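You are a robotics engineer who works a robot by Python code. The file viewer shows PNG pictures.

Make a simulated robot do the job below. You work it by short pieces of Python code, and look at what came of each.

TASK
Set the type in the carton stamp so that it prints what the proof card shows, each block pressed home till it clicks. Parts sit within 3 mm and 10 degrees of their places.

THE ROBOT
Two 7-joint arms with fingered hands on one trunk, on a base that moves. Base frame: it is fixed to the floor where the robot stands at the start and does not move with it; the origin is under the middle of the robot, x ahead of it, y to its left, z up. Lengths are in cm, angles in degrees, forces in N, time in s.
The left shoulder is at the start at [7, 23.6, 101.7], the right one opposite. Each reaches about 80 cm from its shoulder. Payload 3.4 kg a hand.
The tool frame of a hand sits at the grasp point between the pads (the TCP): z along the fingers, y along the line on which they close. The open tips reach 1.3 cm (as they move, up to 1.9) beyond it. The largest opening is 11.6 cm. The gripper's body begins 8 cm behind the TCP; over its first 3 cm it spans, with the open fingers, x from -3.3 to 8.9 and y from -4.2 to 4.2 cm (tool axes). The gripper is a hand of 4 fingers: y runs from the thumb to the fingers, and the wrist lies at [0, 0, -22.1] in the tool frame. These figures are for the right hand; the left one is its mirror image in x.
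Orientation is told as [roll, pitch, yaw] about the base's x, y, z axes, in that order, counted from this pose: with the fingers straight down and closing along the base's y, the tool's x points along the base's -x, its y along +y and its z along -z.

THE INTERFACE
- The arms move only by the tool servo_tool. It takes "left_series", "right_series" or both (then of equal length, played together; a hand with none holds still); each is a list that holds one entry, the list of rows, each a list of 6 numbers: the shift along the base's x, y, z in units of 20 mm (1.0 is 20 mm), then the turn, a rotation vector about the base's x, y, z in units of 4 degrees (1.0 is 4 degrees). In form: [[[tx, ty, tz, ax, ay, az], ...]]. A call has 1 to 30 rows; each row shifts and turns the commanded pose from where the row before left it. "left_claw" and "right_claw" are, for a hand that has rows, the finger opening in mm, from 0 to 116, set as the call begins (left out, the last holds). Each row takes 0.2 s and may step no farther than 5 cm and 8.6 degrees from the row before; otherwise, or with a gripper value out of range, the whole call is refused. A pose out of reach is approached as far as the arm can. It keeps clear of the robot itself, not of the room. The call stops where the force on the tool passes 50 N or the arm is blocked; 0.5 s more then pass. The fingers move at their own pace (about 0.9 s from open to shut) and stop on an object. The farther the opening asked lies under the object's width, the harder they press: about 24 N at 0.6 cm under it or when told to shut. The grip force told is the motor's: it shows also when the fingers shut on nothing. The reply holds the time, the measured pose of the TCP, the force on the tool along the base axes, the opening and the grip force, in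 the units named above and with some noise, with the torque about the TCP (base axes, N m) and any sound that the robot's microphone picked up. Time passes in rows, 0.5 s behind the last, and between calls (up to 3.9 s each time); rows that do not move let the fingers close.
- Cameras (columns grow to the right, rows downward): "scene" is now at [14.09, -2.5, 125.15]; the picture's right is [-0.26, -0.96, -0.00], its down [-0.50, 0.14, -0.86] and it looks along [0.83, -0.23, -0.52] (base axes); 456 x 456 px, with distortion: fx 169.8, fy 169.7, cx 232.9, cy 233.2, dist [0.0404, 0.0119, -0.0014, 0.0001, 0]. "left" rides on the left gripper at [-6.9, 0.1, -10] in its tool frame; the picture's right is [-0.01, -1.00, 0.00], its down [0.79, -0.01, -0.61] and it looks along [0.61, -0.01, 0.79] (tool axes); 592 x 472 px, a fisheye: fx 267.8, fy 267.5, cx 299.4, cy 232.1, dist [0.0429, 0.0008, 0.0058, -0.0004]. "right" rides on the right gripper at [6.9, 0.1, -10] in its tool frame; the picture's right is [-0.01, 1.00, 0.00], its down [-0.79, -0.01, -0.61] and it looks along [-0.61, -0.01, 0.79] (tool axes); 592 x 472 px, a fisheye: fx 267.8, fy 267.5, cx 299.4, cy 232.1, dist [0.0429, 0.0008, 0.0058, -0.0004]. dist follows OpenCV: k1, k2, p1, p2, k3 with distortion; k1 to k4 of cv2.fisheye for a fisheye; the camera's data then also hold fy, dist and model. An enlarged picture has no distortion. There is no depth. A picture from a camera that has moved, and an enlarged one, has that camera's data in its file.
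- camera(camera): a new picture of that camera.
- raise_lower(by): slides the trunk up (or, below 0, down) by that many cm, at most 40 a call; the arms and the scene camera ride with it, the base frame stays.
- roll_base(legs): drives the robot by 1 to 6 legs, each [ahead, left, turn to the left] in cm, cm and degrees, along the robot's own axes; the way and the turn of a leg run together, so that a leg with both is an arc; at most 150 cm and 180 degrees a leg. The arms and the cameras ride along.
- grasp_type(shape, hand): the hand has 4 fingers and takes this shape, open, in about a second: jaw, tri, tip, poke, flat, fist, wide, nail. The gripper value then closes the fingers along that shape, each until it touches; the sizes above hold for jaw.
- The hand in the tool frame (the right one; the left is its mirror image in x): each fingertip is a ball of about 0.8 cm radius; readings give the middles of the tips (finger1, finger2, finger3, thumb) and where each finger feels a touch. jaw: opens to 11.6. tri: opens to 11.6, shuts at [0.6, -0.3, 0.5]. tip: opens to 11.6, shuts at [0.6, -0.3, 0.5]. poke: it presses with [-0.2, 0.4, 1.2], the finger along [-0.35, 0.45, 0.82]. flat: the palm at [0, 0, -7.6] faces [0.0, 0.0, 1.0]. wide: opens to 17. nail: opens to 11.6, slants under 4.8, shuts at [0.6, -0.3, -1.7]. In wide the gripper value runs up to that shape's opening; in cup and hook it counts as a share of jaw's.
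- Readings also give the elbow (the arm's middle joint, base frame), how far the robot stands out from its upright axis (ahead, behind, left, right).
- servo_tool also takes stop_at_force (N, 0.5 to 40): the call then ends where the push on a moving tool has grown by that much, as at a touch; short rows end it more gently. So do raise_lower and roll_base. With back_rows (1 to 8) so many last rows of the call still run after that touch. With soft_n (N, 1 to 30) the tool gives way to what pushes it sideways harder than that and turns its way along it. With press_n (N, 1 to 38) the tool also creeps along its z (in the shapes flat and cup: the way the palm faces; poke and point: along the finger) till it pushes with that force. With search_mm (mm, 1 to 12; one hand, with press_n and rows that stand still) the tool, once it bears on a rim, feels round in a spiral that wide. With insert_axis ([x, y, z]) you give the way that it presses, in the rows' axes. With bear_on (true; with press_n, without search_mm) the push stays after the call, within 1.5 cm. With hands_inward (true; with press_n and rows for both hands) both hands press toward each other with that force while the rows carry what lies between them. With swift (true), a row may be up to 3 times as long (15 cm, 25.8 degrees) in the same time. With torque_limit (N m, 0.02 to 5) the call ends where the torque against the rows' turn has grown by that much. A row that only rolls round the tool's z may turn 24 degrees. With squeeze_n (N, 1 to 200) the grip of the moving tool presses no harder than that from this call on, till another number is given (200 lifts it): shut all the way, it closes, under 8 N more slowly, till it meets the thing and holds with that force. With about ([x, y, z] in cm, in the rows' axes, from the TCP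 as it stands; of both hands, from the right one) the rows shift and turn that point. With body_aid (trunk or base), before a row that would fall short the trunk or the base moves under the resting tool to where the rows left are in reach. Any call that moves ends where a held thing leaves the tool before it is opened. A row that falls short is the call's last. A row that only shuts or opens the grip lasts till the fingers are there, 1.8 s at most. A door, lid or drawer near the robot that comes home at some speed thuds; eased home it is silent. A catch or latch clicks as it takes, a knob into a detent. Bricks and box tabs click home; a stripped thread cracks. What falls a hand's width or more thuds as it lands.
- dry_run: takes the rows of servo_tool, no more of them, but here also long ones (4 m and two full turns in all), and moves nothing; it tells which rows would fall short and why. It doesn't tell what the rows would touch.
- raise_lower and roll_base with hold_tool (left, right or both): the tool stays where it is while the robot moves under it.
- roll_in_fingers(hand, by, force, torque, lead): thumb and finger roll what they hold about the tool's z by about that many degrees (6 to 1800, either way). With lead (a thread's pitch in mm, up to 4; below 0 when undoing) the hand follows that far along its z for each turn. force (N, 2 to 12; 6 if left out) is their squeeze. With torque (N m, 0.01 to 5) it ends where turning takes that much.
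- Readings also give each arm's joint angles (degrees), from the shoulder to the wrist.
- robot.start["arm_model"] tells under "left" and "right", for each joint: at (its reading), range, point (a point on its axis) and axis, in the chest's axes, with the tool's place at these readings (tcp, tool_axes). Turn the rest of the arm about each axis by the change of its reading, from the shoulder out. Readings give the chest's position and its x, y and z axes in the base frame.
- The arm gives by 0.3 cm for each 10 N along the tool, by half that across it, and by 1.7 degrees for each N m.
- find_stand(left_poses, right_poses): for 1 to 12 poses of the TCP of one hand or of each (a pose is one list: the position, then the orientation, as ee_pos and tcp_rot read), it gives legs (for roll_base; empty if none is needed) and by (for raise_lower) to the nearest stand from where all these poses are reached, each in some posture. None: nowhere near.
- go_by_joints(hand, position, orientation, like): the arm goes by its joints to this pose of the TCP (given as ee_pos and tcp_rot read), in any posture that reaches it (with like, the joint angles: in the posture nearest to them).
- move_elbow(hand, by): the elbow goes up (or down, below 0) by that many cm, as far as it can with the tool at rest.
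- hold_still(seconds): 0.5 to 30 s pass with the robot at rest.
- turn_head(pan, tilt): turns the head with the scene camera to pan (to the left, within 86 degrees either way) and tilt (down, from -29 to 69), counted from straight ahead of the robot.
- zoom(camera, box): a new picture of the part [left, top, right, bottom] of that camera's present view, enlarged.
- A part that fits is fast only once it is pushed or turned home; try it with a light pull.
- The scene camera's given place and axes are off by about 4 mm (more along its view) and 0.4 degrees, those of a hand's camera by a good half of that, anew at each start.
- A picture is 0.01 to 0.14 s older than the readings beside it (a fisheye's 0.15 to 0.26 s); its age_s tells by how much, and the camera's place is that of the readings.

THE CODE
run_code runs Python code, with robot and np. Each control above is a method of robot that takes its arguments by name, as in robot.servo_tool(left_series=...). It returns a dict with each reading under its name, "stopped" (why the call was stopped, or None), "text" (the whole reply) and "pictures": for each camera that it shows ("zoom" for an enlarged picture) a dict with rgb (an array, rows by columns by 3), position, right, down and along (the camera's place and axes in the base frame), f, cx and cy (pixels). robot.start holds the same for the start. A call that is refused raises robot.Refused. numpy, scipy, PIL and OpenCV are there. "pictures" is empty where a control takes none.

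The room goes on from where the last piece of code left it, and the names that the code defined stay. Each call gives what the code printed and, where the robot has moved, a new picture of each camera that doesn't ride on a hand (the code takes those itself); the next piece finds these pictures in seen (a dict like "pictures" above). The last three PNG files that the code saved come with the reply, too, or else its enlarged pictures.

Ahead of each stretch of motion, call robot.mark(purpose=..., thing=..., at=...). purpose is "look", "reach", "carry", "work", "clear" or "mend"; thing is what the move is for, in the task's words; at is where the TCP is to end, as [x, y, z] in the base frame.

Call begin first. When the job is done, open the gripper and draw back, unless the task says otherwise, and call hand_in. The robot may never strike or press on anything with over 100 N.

Request:
begin()

```text
The code runs in /workdir/runs/start0.
time: 0.0
left_ee_pos: [49.19, 7.39, 112.82]
left_tcp_rot: [0.0, 0.0, 0.1]
left_ft_force: [0.9, -0.6, 0.8]
left_torque: [0.02, -0.01, 0.0]
left_width: 11.57
left_finger_force: 0.0
left_shape: jaw
left_fingertips: [[-1.88, 6.59, 0.5], [1.93, 6.56, 0.49], [1.96, -6.6, 0.49], [-1.92, -6.54, 0.59]]
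left_joint angles: [134.7, 3.9, -106.5, 41.2, -50.3, 115.1, -50.3]
left_elbow: [26.92, 22.59, 120.53]
right_ee_pos: [38.97, -25.85, 111.34]
right_tcp_rot: [0.1, 0.0, -0.1]
right_ft_force: [0.4, -0.4, -0.6]
right_torque: [-0.01, -0.02, -0.01]
right_width: 11.6
right_finger_force: 0.0
right_shape: jaw
right_fingertips: [[1.93, 6.62, 0.57], [-1.84, 6.58, 0.54], [-1.88, -6.63, 0.46], [1.96, -6.64, 0.47]]
right_joint angles: [-6.0, 146.5, 32.0, 89.4, -32.2, 102.1, 116.5]
right_elbow: [11.93, -37.37, 124.91]
trunk travel left (down, up): [-52.4, 41.6]
robot x, y, heading: [0.07, 0.07, 0.3]
stands out: [58.9, 26.3, 30.0, 45.1]
chest position: [0.29, -0.09, 101.67]
chest axes: [[1.0, 0.0, -0.0024], [0.0, 1.0, 0.0008], [0.0024, -0.0008, 1.0]]
head pan, tilt: [-15.3, 31.0]
at 0 s; pictures: scene
```

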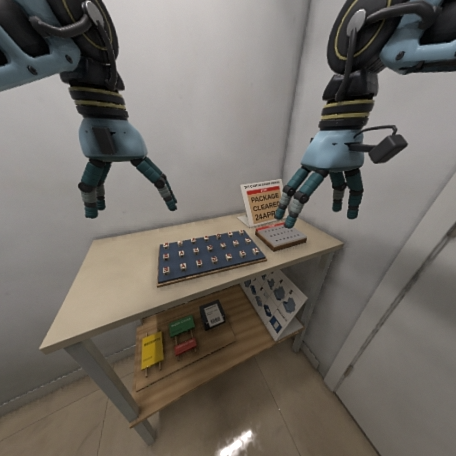

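```python
from PIL import Image
import cv2
print(robot.start.keys())
print(robot.start['text'])
for k,v in robot.start['pictures']['scene'].items():
    if k!='rgb': print(k,v)
a=robot.zoom(camera='scene',box=[230,170,320,260])
b=robot.zoom(camera='scene',box=[150,200,270,320])
c=robot.camera(camera='left'); d=robot.camera(camera='right')
Image.fromarray(a['pictures']['zoom']['rgb']).save('a.png')
Image.fromarray(b['pictures']['zoom']['rgb']).save('b.png')
Image.fromarray(np.hstack([c['pictures']['left']['rgb'],d['pictures']['right']['rgb']])).save('c.png')
print(a['text']);print(c['text'])
```

```text
dict_keys(['stopped', 'text', 'time', 'left_ee_pos', 'left_tcp_rot', 'left_ft_force', 'left_torque', 'left_width', 'left_finger_force', 'left_shape', 'left_fingertips', 'left_joint angles', 'left_elbow', 'right_ee_pos', 'right_tcp_rot', 'right_ft_force', 'right_torque', 'right_width', 'right_finger_force', 'right_shape', 'right_fingertips', 'right_joint angles', 'right_elbow', 'trunk travel left (down, up)', 'robot x, y, heading', 'stands out', 'chest position', 'chest axes', 'head pan, tilt', 'pictures', 'arm_model'])
time: 0.0
left_ee_pos: [49.19, 7.39, 112.82]
left_tcp_rot: [0.0, 0.0, 0.1]
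left_ft_force: [0.9, -0.6, 0.8]
left_torque: [0.02, -0.01, 0.0]
left_width: 11.57
left_finger_force: 0.0
left_shape: jaw
left_fingertips: [[-1.88, 6.59, 0.5], [1.93, 6.56, 0.49], [1.96, -6.6, 0.49], [-1.92, -6.54, 0.59]]
left_joint angles: [134.7, 3.9, -106.5, 41.2, -50.3, 115.1, -50.3]
left_elbow: [26.92, 22.59, 120.53]
right_ee_pos: [38.97, -25.85, 111.34]
right_tcp_rot: [0.1, 0.0, -0.1]
right_ft_force: [0.4, -0.4, -0.6]
right_torque: [-0.01, -0.02, -0.01]
right_width: 11.6
right_finger_force: 0.0
right_shape: jaw
right_fingertips: [[1.93, 6.62, 0.57], [-1.84, 6.58, 0.54], [-1.88, -6.63, 0.46], [1.96, -6.64, 0.47]]
right_joint angles: [-6.0, 146.5, 32.0, 89.4, -32.2, 102.1, 116.5]
right_elbow: [11.93, -37.37, 124.91]
trunk travel left (down, up): [-52.4, 41.6]
robot x, y, heading: [0.07, 0.07, 0.3]
stands out: [58.9, 26.3, 30.0, 45.1]
chest position: [0.29, -0.09, 101.67]
chest axes: [[1.0, 0.0, -0.0024], [0.0, 1.0, 0.0008], [0.0024, -0.0008, 1.0]]
head pan, tilt: [-15.3, 31.0]
position [ 14.09  -2.5  125.15]
right [-2.635e-01 -9.647e-01 -1.000e-04]
down [-0.4991  0.1364 -0.8557]
along [ 0.8255 -0.2255 -0.5174]
f 169.8
cx 232.9
cy 233.2
fy 169.7
dist [ 0.0404  0.0119 -0.0014  0.0001  0.    ]
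model radial
age_s 0.034
5.09 times; it has an f, cx and cy of its own
taken
at 0 s; pictures: a.png, b.png, c.png
```

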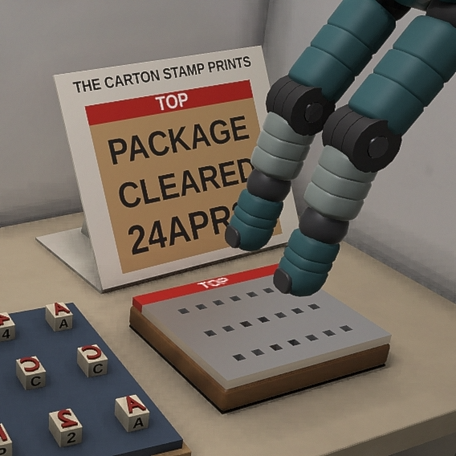

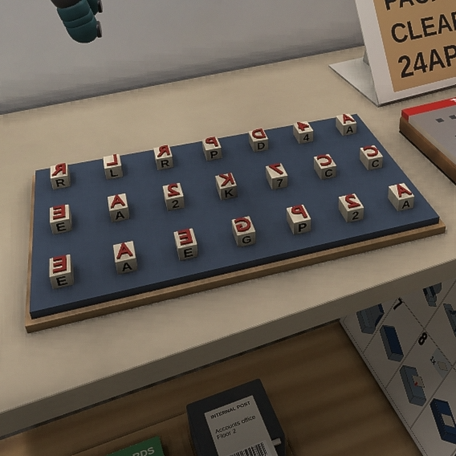

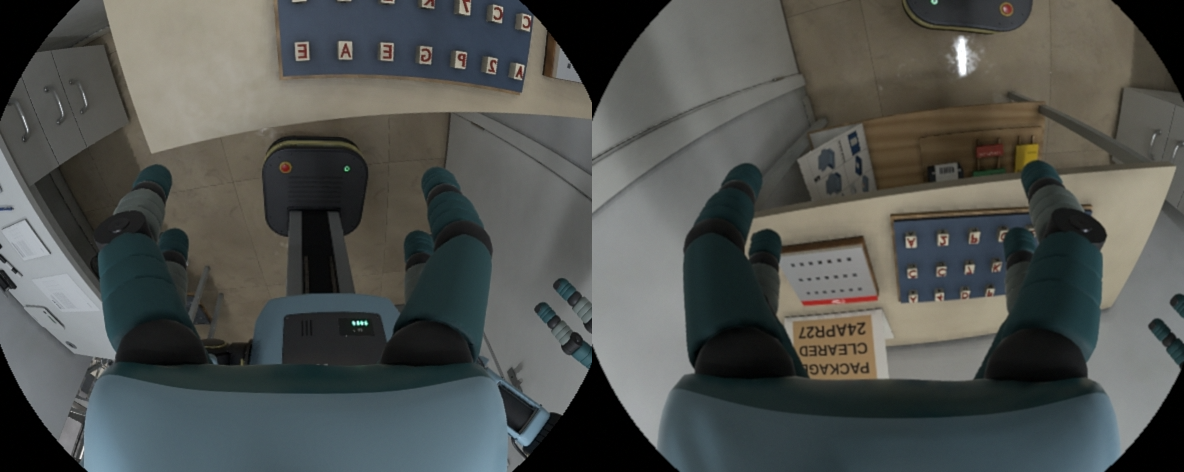

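```python
P={}
def zm(cam,box,name=None):
    r=robot.zoom(camera=cam,box=box); p=r['pictures']['zoom']
    if name: Image.fromarray(p['rgb']).save(name+'.png'); P[name]=p
    return p
p=zm('right',[170,220,310,360],'r_stamp'); print({k:v for k,v in p.items() if k!='rgb'},p['rgb'].shape)
p=zm('right',[290,190,430,330],'r_tray')
p=zm('scene',[245,205,315,275],'s_stamp');print({k:v for k,v in p.items() if k!='rgb'},p['rgb'].shape)
print(robot.start['arm_model'])
```

```text
{'position': array([ 32.  , -25.83, 121.45]), 'right': array([7.6e-03, 1.0e+00, 9.0e-04]), 'down': array([ 0.7957, -0.0066,  0.6056]), 'along': array([ 0.6055, -0.0039, -0.7958]), 'f': 983.2, 'cx': 549.7, 'cy': 47.6, 'age_s': 0.191} (592, 592, 3)
{'position': array([ 14.09,  -2.5 , 125.15]), 'right': array([-2.635e-01, -9.647e-01, -1.000e-04]), 'down': array([-0.4991,  0.1364, -0.8557]), 'along': array([ 0.8255, -0.2255, -0.5174]), 'f': 1108.0, 'cx': -76.9, 'cy': 183.7, 'age_s': 0.034} (456, 456, 3)
{'left': {'at': [134.7, 3.91, -106.5, 41.17, -50.26, 115.1, -50.28], 'range': [[-66.0, 170.0], [-23.0, 147.0], [-147.0, 147.0], [2.0, 144.0], [-164.0, 164.0], [-115.0, 115.0], [-172.0, 172.0]], 'point': [[6.75, 17.0, 0.01], [6.75, 23.69, 0.01], [12.56, 24.25, 5.78], [26.81, 22.83, 18.8], [34.36, 19.41, 24.62], [48.7, 7.48, 33.45], [48.73, 7.47, 27.95]], 'axis': [[0.0, -1.0, 0.0008], [-0.7051, 0.0006, 0.7091], [-0.7075, -0.0688, -0.7034], [0.6623, 0.2828, -0.6938], [-0.6949, 0.578, -0.4278], [0.6388, 0.7694, 0.0019], [-0.0043, 0.0011, 1.0]], 'slides': [False, False, False, False, False, False, False], 'tcp': [48.8, 7.46, 11.3], 'tool_axes': [[-1.0, -0.0003, -0.0043], [-0.0003, 1.0, -0.0011], [0.0043, -0.0011, -1.0]]}, 'right': {'at': [-6.04, 146.54, 32.03, 89.39, -32.18, 102.07, 116.5], 'range': [[-66.0, 170.0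], [-23.0, 147.0], [-147.0, 147.0], [2.0, 144.0], [-164.0, 164.0], [-115.0, 115.0], [-172.0, 172.0]], 'point': [[6.75, -16.84, 0.04], [6.75, -23.53, 0.04], [7.46, -28.05, 6.86], [11.61, -37.32, 23.34], [20.31, -34.67, 27.77], [38.36, -25.66, 32.15], [38.38, -25.66, 26.65]], 'axis': [[0.0, -1.0, 0.0008], [-0.9947, 0.0001, 0.1028], [0.0858, -0.5506, 0.8303], [-0.4795, 0.7077, 0.5189], [0.8742, 0.4367, 0.2122], [-0.4466, 0.8948, -0.0019], [0.0037, -0.0003, -1.0]], 'slides': [False, False, False, False, False, False, False], 'tcp': [38.44, -25.66, 10.01], 'tool_axes': [[-1.0, -0.0004, -0.0037], [-0.0004, 1.0, -0.0003], [0.0037, -0.0003, -1.0]]}}
at 0 s; pictures: r_stamp.png, r_tray.png, s_stamp.png
```

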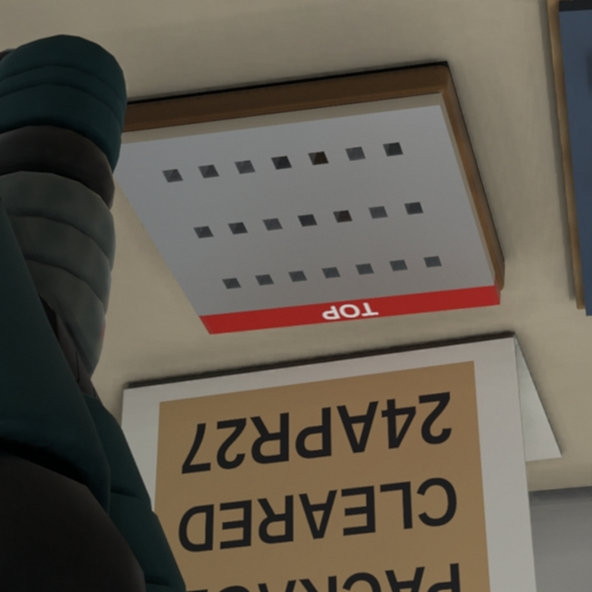

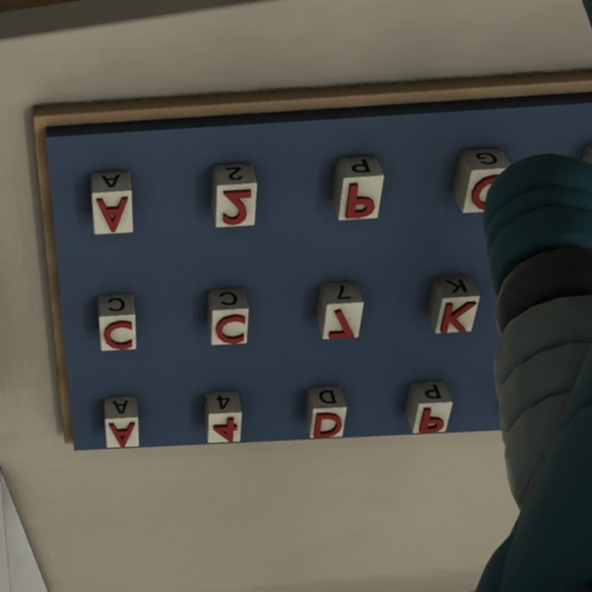

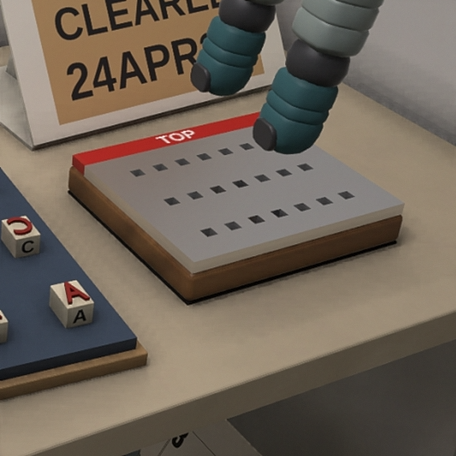

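```python
def ray(p,u,v):
    if 'dist' in p and p.get('model')=='fisheye':
        K=np.array([[p['f'],0,p['cx']],[0,p['fy'],p['cy']],[0,0,1]])
        x,y=cv2.fisheye.undistortPoints(np.array([[[u,v]]],float),K,np.array(p['dist'],float))[0,0]
    elif 'dist' in p:
        K=np.array([[p['f'],0,p['cx']],[0,p['fy'],p['cy']],[0,0,1]])
        x,y=cv2.undistortPoints(np.array([[[u,v]]],float),K,np.array(p['dist'],float))[0,0]
    else:
        x,y=(u-p['cx'])/p['f'],(v-p['cy'])/p['f']
    d=p['right']*x+p['down']*y+p['along']
    return np.array(p['position'],float),d/np.linalg.norm(d)
def proj(p,X):
    X=np.atleast_2d(X)-p['position']
    R=np.array([p['right'],p['down'],p['along']]); c=X@R.T
    if 'dist' in p:
        K=np.array([[p['f'],0,p['cx']],[0,p['fy'],p['cy']],[0,0,1]])
        if p.get('model')=='fisheye':
            return cv2.fisheye.projectPoints(c[None].astype(float),np.zeros(3),np.zeros(3),K,np.array(p['dist'],float))[0].reshape(-1,2)
        return cv2.projectPoints(c.astype(float),np.zeros(3),np.zeros(3),K,np.array(p['dist'],float))[0].reshape(-1,2)
    return np.c_[p['cx']+p['f']*c[:,0]/c[:,2],p['cy']+p['f']*c[:,1]/c[:,2]]
def tri(*obs):
    A=np.zeros((3,3));b=np.zeros(3);rs=[]
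    for p,u,v in obs:
        o,d=ray(p,u,v);M=np.eye(3)-np.outer(d,d);A+=M;b+=M@o;rs.append((o,M))
    X=np.linalg.solve(A,b)
    return X,[round(float(np.linalg.norm(M@(X-o))),2) for o,M in rs]
def onz(p,u,v,z):
    o,d=ray(p,u,v);return o+d*(z-o[2])/d[2]
np.set_printoptions(precision=2,suppress=True,linewidth=160)
print(c['pictures']['left'].get('model'))
rs,ss=P['r_stamp'],P['s_stamp']
for n,(a1,a2) in dict(nearL=((392.5,149),(208.5,232)),nearR=((172,175.5),(346,195)),midL=((414,208),(172,201.5)),midR=((204,232),(305,167)),farL=((432,261.5),(138,173)),cornerNL=((440,94),(192,262))).items():
    print(n,*tri((rs,*a1),(ss,*a2)))
ps=zm('scene',[205,215,275,285],'s_trayR')
pl=zm('scene',[150,225,220,295],'s_trayL')
pl=zm('left',[270,0,410,110],'l_tray')
```

```text
fisheye
nearL [ 62.45 -33.18  88.79] [0.09, 0.09]
nearR [ 64.25 -43.67  88.58] [0.09, 0.09]
midL [ 66.08 -32.55  88.9 ] [0.15, 0.15]
midR [ 67.88 -42.96  88.72] [0.14, 0.14]
farL [ 69.86 -32.    88.9 ] [0.18, 0.18]
cornerNL [ 59.34 -30.67  88.98] [0.15, 0.15]
at 0 s; pictures: s_trayR.png, s_trayL.png, l_tray.png
```

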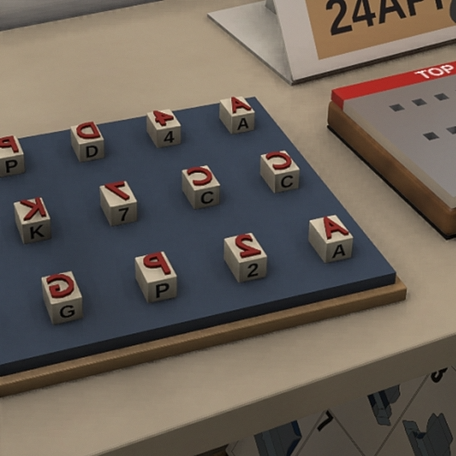

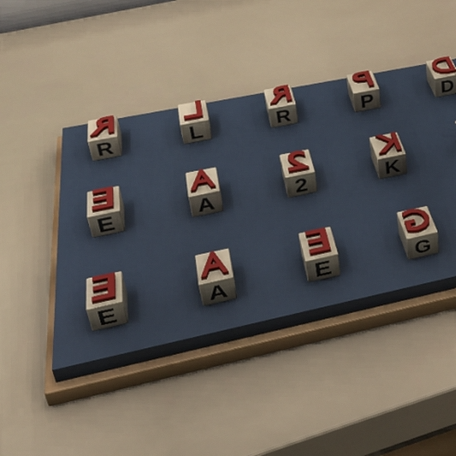

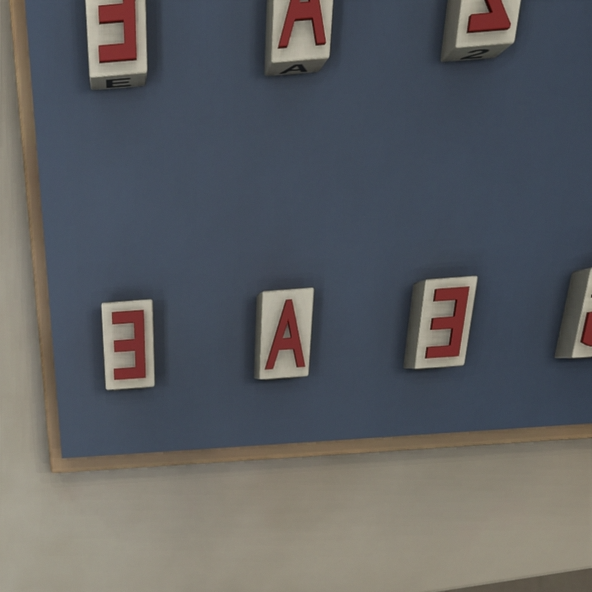

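```python
rt,sR,sL,lt=P['r_tray'],P['s_trayR'],P['s_trayL'],P['l_tray']
print('tray near right top corner',*tri((rt,47,136),(sR,396,275)))
print('tray far right top corner',*tri((rt,75,449),(sR,254,97)))
print('tray near left',*tri((lt,63,458),(sL,54,371)))
print('A near R: top NL',*tri((rt,132,191),(sR,324,238)),' top NR',*tri((rt,92,193),(sR,353,233)))
print('A near R: bot NL',*tri((rt,130,171),(sR,325,263)),' bot NR',*tri((rt,91,172),(sR,352,257)))
print('A top FL',*tri((rt,133,233),(sR,309,221)))
print('E near L: top NL',*tri((lt,106,390),(sL,86,306)),'NR',*tri((lt,155,386),(sL,127,299)),'FL',*tri((lt,101,302),(sL,86,277)),'FR',*tri((lt,152,299),(sL,123,271)))
s0=robot.start['pictures']['scene']
for nm,(u,v) in dict(FL=(40,349),FR=(344,243),BL=(93,240)).items(): print(nm,onz(s0,u,v,86.3))
cr=d['pictures']['right']
print(tri((s0,40,349),(cr,584,166)))
print(tri((s0,40,349),(c['pictures']['left'],151,152)))
for u,v in [(150,445),(296,351),(330,390),(380,455)]: print(onz(s0,u,v,0))
Image.fromarray(s0['rgb']).resize((1368,1368),Image.LANCZOS).save('a.png')
Image.fromarray(c['pictures']['left']['rgb']).resize((1184,944),Image.LANCZOS).save('b.png')
```

```text
tray near right top corner [ 55.73 -25.62  87.53] [0.11, 0.11]
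tray far right top corner [ 75.42 -24.2   87.83] [0.2, 0.2]
tray near left [53.51  9.18 87.46] [0.1, 0.1]
A near R: top NL [ 57.35 -22.14  89.36] [0.04, 0.04]  top NR [ 57.37 -23.77  89.38] [0.0, 0.0]
A near R: bot NL [ 57.3  -22.18  87.86] [0.11, 0.11]  bot NR [ 57.37 -23.78  87.85] [0.08, 0.08]
A top FL [ 59.59 -22.05  89.08] [0.14, 0.14]
E near L: top NL [55.52  7.63 89.11] [0.09, 0.09] NR [55.66  5.96 88.96] [0.17, 0.17] FL [57.74  7.81 88.96] [0.08, 0.08] FR [57.84  6.19 88.84] [0.1, 0.1]
FL [43.  29.5 86.3]
FR [ 57.14 -59.92  86.3 ]
BL [85.71 36.35 86.3 ]
(array([42.41, 28.82, 87.22]), [0.09, 0.09])
(array([43.57, 30.33, 85.6 ]), [0.2, 0.2])
[44.87 27.93  0.  ]
[ 58.82 -57.54   0.  ]
[ 38.2  -64.54   0.  ]
[ 17.35 -69.43   0.  ]
at 0 s; pictures: a.png, b.png
```

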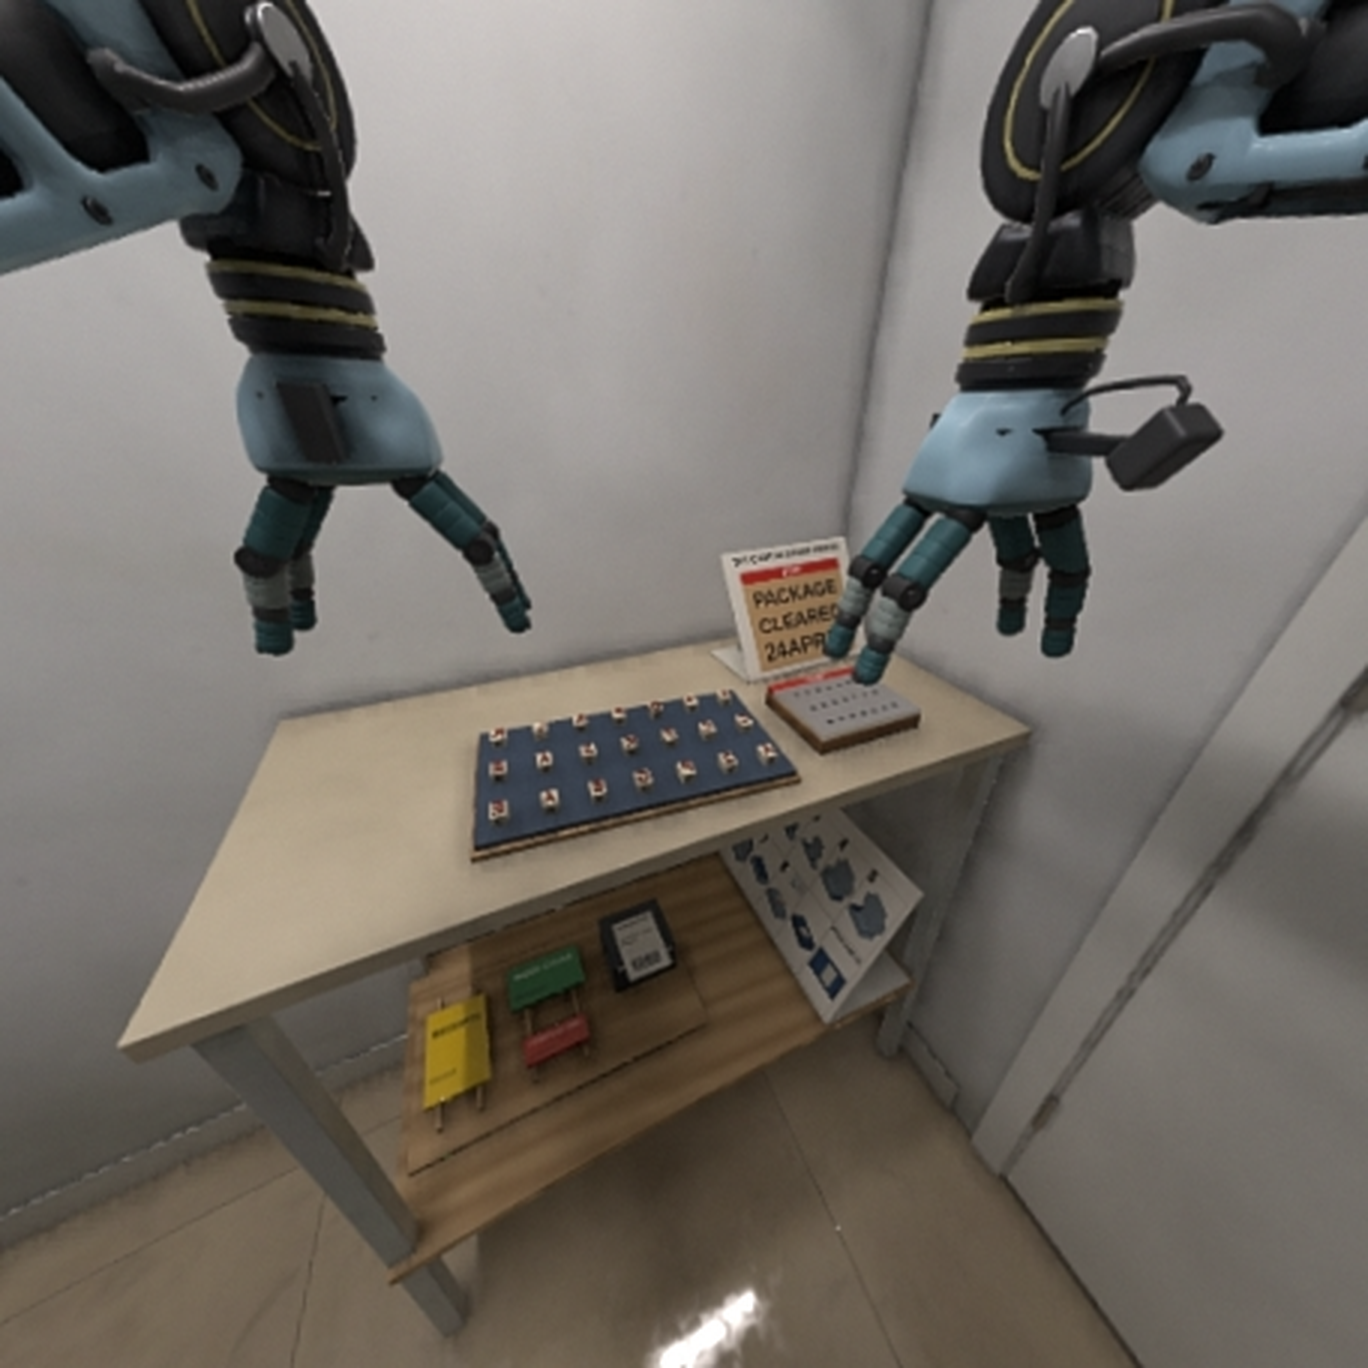

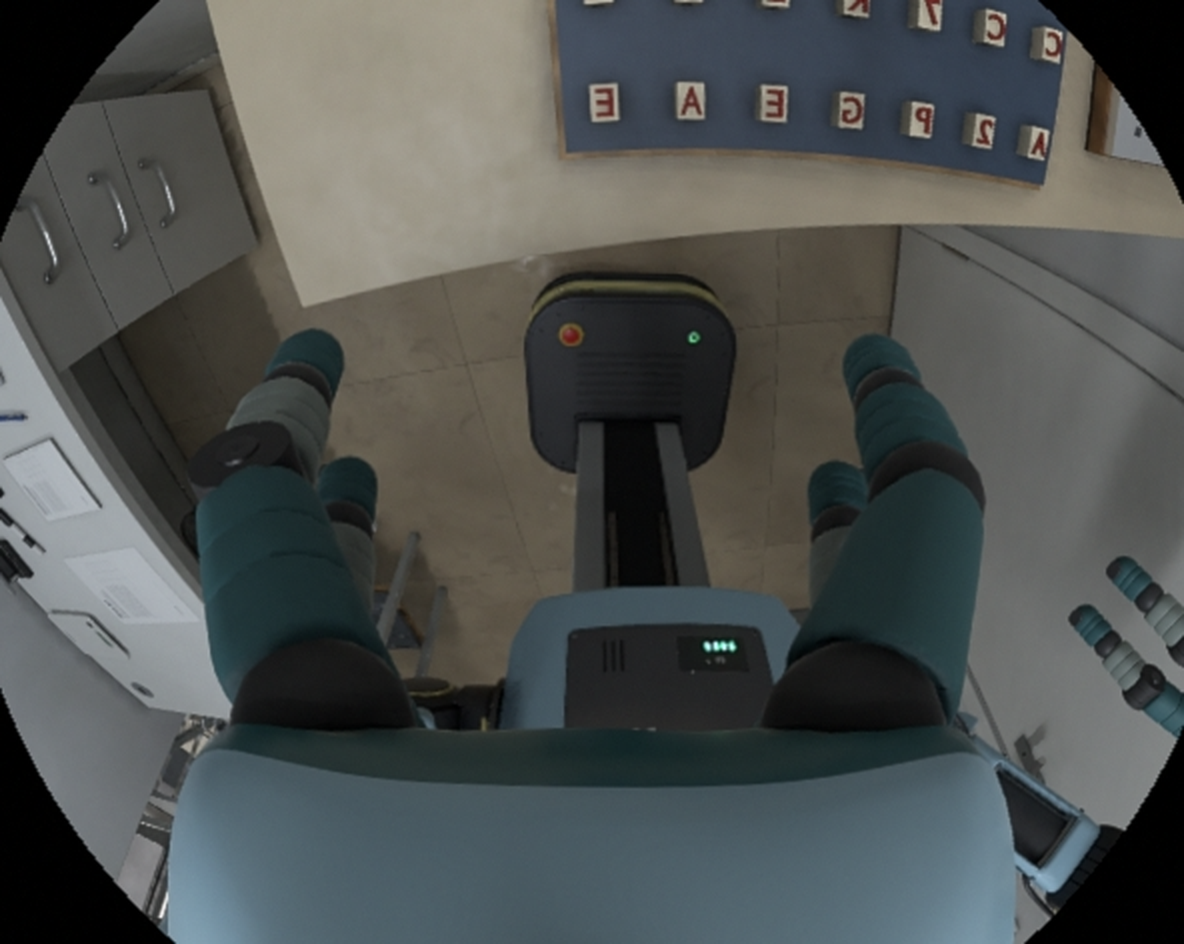

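```python
from scipy.spatial.transform import Rotation as Rot
poses=[[56.7,7,89.5,0,0,93.6],[70.7,8,89.5,0,0,93.6],[70.7,8,95,0,0,93.6],[58.5,-23,89.5,0,0,93.6],[72.5,-22,89.5,0,0,93.6],[62.5,-33,90,0,0,99.3],[71.6,-42.6,90,0,0,99.3],[71.6,-42.6,96,0,0,99.3],[64.2,-43.7,90,0,0,99.3]]
r=robot.find_stand(right_poses=poses);print(r['text'])
cl=c['pictures']['left']
for z in (15,25,35):print('base front',onz(cl,315,137,z),onz(cl,263,175,z),onz(cl,368,175,z))
sa=P['a']=a['pictures']['zoom']
print('card foot L',*tri((rs,513,333),(sa,102,290)),'card foot R',onz(rs,124,386,86.4))
print('card top L on plane?',ray(sa,54,75))
print('far row', [onz(sR,u,v,89.2) for u,v in [(237,104),(163,118),(87,131)]],[onz(sL,u,v,89.2) for u,v in [(103,127),(104,199),(105,288)]])
```

```text
legs: [[22.5, 0.0, 0.0], [0.0, 0.0, 15.0]]
by: 0.0
base front [23.13  0.71 15.  ] [ 5.56 23.07 15.  ] [  6.4  -23.77  15.  ]
base front [26.21  1.32 25.  ] [10.27 21.61 25.  ] [ 11.03 -20.89  25.  ]
base front [29.29  1.93 35.  ] [14.98 20.15 35.  ] [ 15.66 -18.    35.  ]
card foot L [ 78.86 -28.29  86.56] [0.13, 0.13] card foot R [ 84.24 -52.02  86.4 ]
card top L on plane? (array([ 14.09,  -2.5 , 125.15]), array([ 0.92, -0.29, -0.26]))
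far row [array([ 72.25, -22.04,  89.2 ]), array([ 71.82, -17.03,  89.2 ]), array([ 71.55, -12.13,  89.2 ])] [array([70.17,  7.63, 89.2 ]), array([63.36,  7.19, 89.2 ]), array([56.45,  6.76, 89.2 ])]
at 0 s; pictures: scene
```

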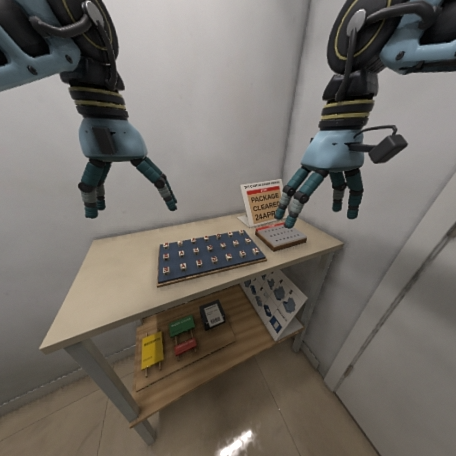

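```python
robot.mark(purpose="reach",thing="type blocks",at=[62.7,-18.2,111.3])
r=robot.roll_base(legs=[[19,-3,12]]);print(r['text'])
cr=robot.camera(camera='right')['pictures']['right'];Image.fromarray(cr['rgb']).save('a.png')
cl=robot.camera(camera='left')['pictures']['left'];Image.fromarray(cl['rgb']).save('b.png')
```

```text
time: 2.1
left_ee_pos: [65.52, 16.78, 112.64]
left_tcp_rot: [0.2, 0.3, 12.2]
left_ft_force: [-0.2, 0.2, 0.7]
left_torque: [0.02, 0.01, 0.0]
left_width: 11.57
left_finger_force: 0.1
left_shape: jaw
left_fingertips: [[-1.88, 6.59, 0.5], [1.93, 6.56, 0.49], [1.96, -6.6, 0.49], [-1.92, -6.54, 0.59]]
left_joint angles: [134.6, 3.9, -106.5, 41.2, -50.3, 115.2, -50.3]
left_elbow: [40.37, 26.93, 120.25]
right_ee_pos: [62.36, -17.88, 111.41]
right_tcp_rot: [0.2, 0.3, 12.3]
right_ft_force: [0.7, -0.1, 0.3]
right_torque: [-0.01, -0.01, 0.0]
right_width: 11.6
right_finger_force: 0.0
right_shape: jaw
right_fingertips: [[1.93, 6.62, 0.57], [-1.84, 6.58, 0.54], [-1.88, -6.63, 0.46], [1.96, -6.64, 0.47]]
right_joint angles: [-6.1, 146.6, 32.0, 89.3, -32.1, 102.1, 116.5]
right_elbow: [38.08, -34.85, 125.3]
trunk travel left (down, up): [-52.4, 41.6]
robot x, y, heading: [18.59, -0.93, 12.0]
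stands out: [59.1, 26.3, 30.0, 45.1]
chest position: [19.04, -0.85, 101.67]
chest axes: [[0.9773, 0.2118, -0.0035], [-0.2118, 0.9773, 0.0008], [0.0036, 0.0, 1.0]]
head pan, tilt: [-15.3, 31.0]
at 2 s; pictures: scene, a.png, b.png
```

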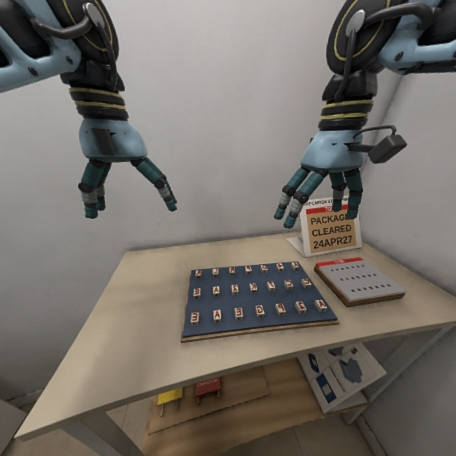

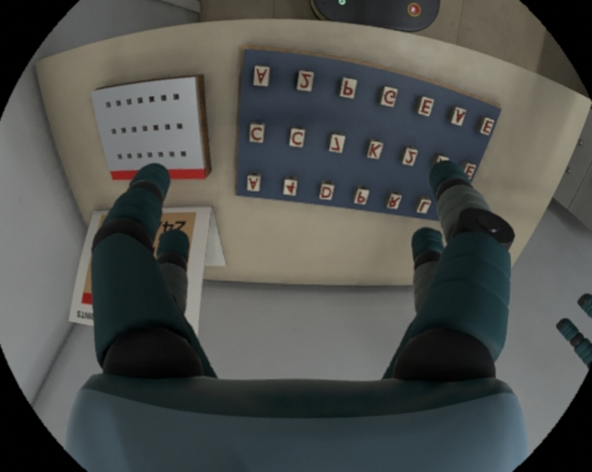

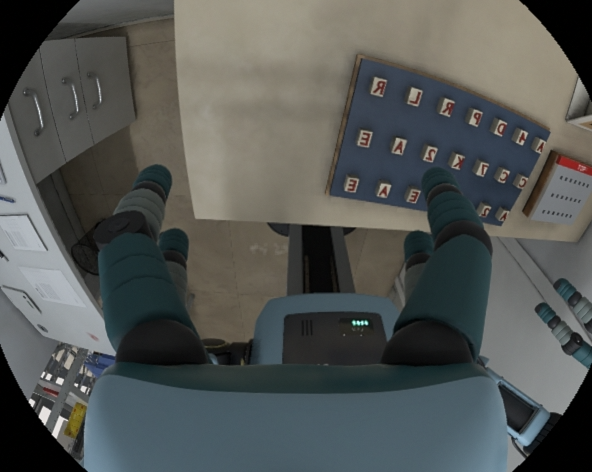

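```python
R1=r
zm('right',[90,70,200,180],'r1_stamp');zm('scene',[312,240,402,330],'s1_stamp');zm('right',[235,50,395,210],'r1_tray');
zm('right',[360,70,510,220],'r1_tray2');zm('scene',[175,245,265,335],'s1_trayL');zm('scene',[250,245,340,335],'s1_trayR');zm('left',[320,60,480,220],'l1_tray')
Image.fromarray(np.hstack([P['r1_stamp']['rgb'],P['r1_tray']['rgb']])).save('a.png')
Image.fromarray(np.hstack([P['s1_trayL']['rgb'],P['s1_trayR']['rgb'],P['s1_stamp']['rgb']])).save('b.png')
Image.fromarray(np.hstack([P['r1_tray2']['rgb'],P['l1_tray']['rgb']])).save('c.png')
```

```text
at 2 s; pictures: a.png, b.png, c.png
```

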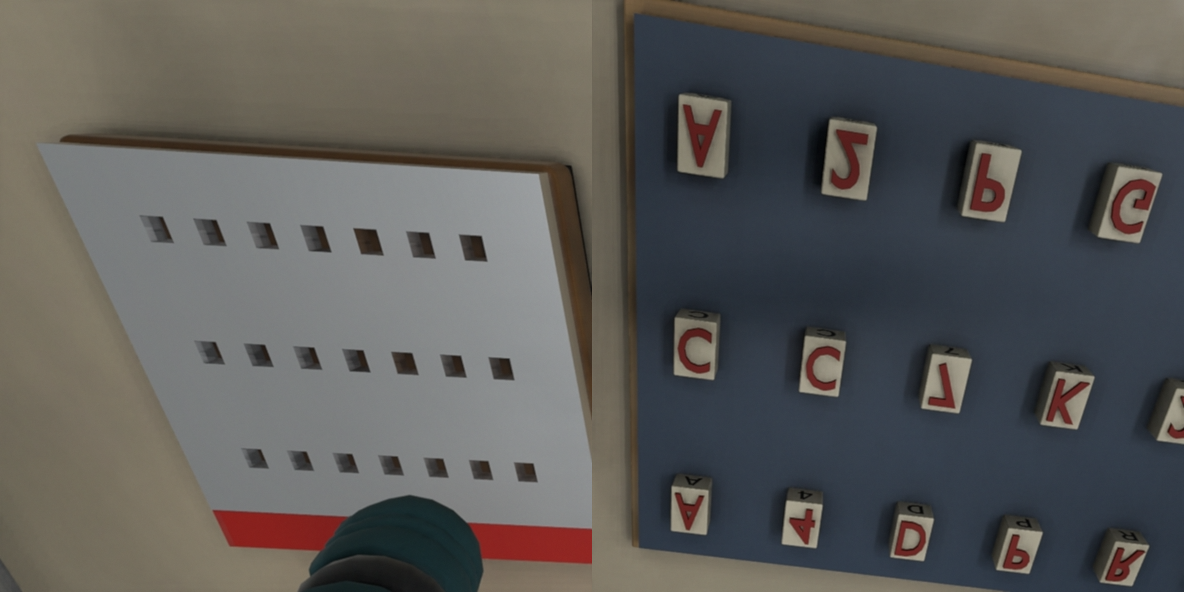

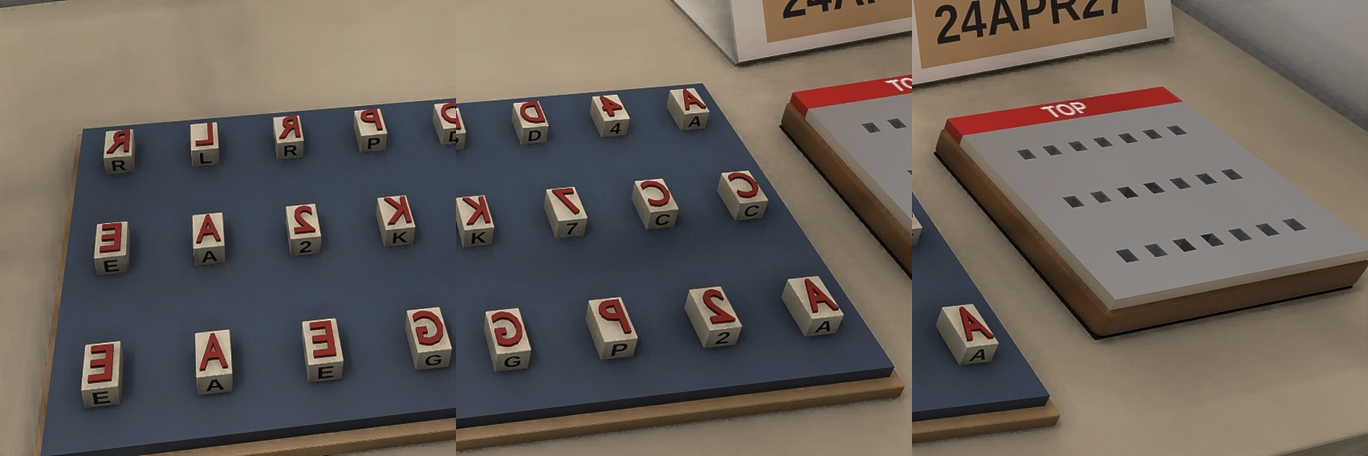

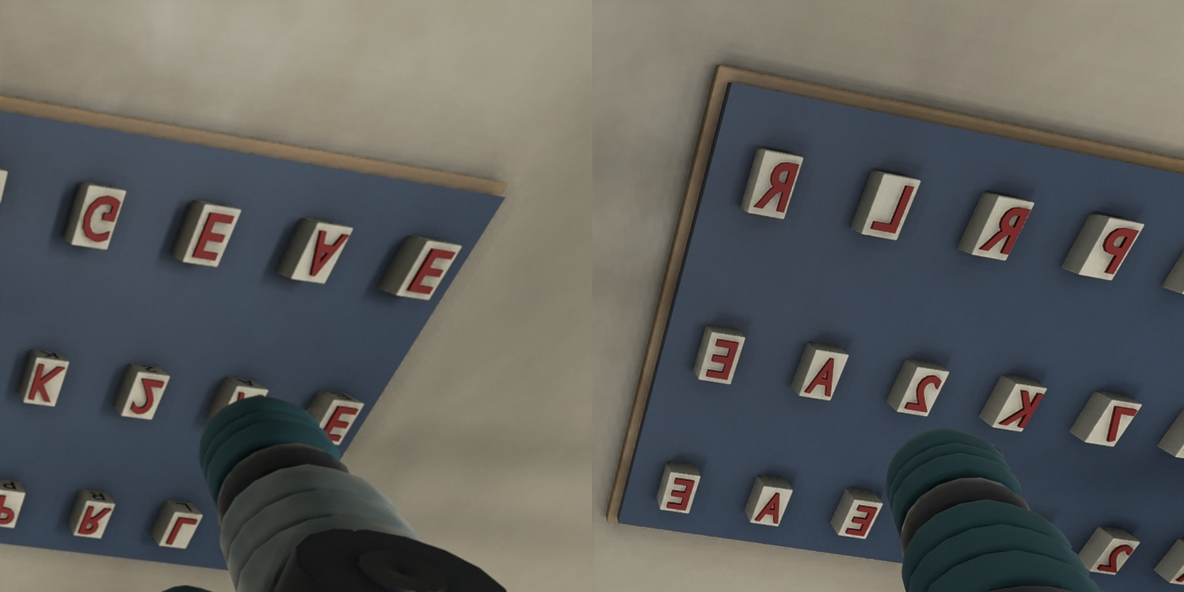

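```python
from scipy import ndimage as ndi
from scipy.optimize import least_squares
def Rz(a): a=np.radians(a);return np.array([[np.cos(a),-np.sin(a),0],[np.sin(a),np.cos(a),0],[0,0,1]])
# stamp: row i 0=far(top),2=near ; col j 0=left .. 6=right
def hole(S,i,j): return np.array(S[:3])+Rz(S[3])@np.array([(1-i)*S[5],(3-j)*S[4],0])
S=[67.0,-37.75,88.8,9.3,1.78,3.78]
def blobs(p,amin=40,amax=3000):
    g=p['rgb'].astype(float).mean(2); bg=ndi.grey_closing(g,size=(41,41)); bg=ndi.median_filter(g,size=45) if False else bg
    m=g<0.84*bg; m=ndi.binary_opening(ndi.binary_fill_holes(m),iterations=1)
    L,n=ndi.label(m);out=[]
    for k in range(1,n+1):
        ys,xs=np.nonzero(L==k)
        if amin<len(ys)<amax: out.append((xs.mean(),ys.mean(),len(ys)))
    return np.array(out)
OBS=[]
for nm in ['r_stamp','s_stamp','r1_stamp','s1_stamp']:
    p=P[nm];B=blobs(p);W=np.array([onz(p,u,v,S[2]) for u,v,_ in B]);im=p['rgb'].copy()
    cnt=0;dd=[]
    for i in range(3):
        for j in range(7):
            e=np.linalg.norm(W-hole(S,i,j),axis=1);k=e.argmin()
            if e[k]<0.8 and not(nm=='s_stamp' and i==0 and j>4):
                OBS.append((nm,i,j,B[k,0],B[k,1]));cnt+=1;dd.append(W[k]-hole(S,i,j))
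    print(nm,cnt,np.mean(dd,0),np.std(dd,0))
for nm in ['r_stamp','s_stamp','r1_stamp','s1_stamp']:
    o=[x for x in OBS if x[0]==nm]
    f=lambda q:np.concatenate([proj(P[nm],hole([q[0],q[1],88.8,q[2],q[3],q[4]],i,j))[0]-(u,v) for _,i,j,u,v in o])
    s=least_squares(f,[67,-37.7,9,1.8,3.8],loss='soft_l1');print(nm,np.round(s.x,3).tolist(),np.std(s.fun))
f=lambda q:np.concatenate([proj(P[nm],hole(q,i,j))[0]-(u,v) for nm,i,j,u,v in OBS if nm[0]=='r'])
s=least_squares(f,S,loss='soft_l1');print(np.round(s.x,3).tolist(),np.std(s.fun))
f=lambda q:np.concatenate([proj(P[nm],hole(q,i,j))[0]-(u,v) for nm,i,j,u,v in OBS])
s=least_squares(f,S,loss='soft_l1');print(np.round(s.x,3).tolist(),np.std(s.fun))
```

```text
r_stamp 21 [ 0.17 -0.    0.  ] [0.1  0.06 0.  ]
s_stamp 19 [-0.17  0.01 -0.  ] [0.07 0.11 0.  ]
r1_stamp 21 [-0.11 -0.08  0.  ] [0.08 0.08 0.  ]
s1_stamp 21 [-0.06 -0.04  0.  ] [0.07 0.09 0.  ]
r_stamp [67.173, -37.75, 8.684, 1.75, 3.882] 0.06204125316490846
s_stamp [66.825, -37.724, 8.587, 1.728, 3.79] 0.11853073456269983
r1_stamp [66.895, -37.823, 8.794, 1.736, 3.854] 0.19699396961924528
s1_stamp [66.946, -37.789, 8.57, 1.734, 3.815] 0.14060305986241645
[66.767, -37.613, 89.173, 8.778, 1.721, 3.815] 0.3342189994146644
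[66.832, -37.689, 88.973, 8.719, 1.73, 3.826] 1.2118863325968876
at 2 s; pictures: none, as the robot has not moved
```

```python
S=[66.85,-37.72,88.95,8.72,1.73,3.83]
def blk(T,i,j): return np.array(T[:3])+Rz(T[3])@np.array([(1-i)*T[5],(3-j)*T[4],0])
T=[64.4,-7.5,89.2,3.6,4.97,6.9]
def rect(p,c,yaw,hx,hy,res=0.01):
    # picture of plane through c; image up = +x', image left = +y'
    xs=np.arange(hx,-hx-1e-9,-res);ys=np.arange(hy,-hy-1e-9,-res)
    X,Y=np.meshgrid(xs,ys,indexing='ij');W=np.stack([X,Y,0*X],-1).reshape(-1,3)@Rz(yaw).T+np.array(c)
    uv=proj(p,W).reshape(len(xs),len(ys),2).astype(np.float32)
    return cv2.remap(p['rgb'],uv[...,0],uv[...,1],cv2.INTER_CUBIC)
ims=[]
for nm in ['r1_tray','r1_tray2','l1_tray']:
    im=rect(P[nm],T[:3],T[3],9,17,0.025)
    for i in range(3):
        for j in range(7):
            cx=(17-(3-j)*T[4])/0.025;cy=(9-(1-i)*T[5])/0.025
            cv2.rectangle(im,(int(cx-32),int(cy-44)),(int(cx+32),int(cy+44)),(0,255,0),1)
    Image.fromarray(im).save(nm+'_x.png')
```

```text
at 2 s; pictures: r1_tray_x.png, r1_tray2_x.png, l1_tray_x.png
```

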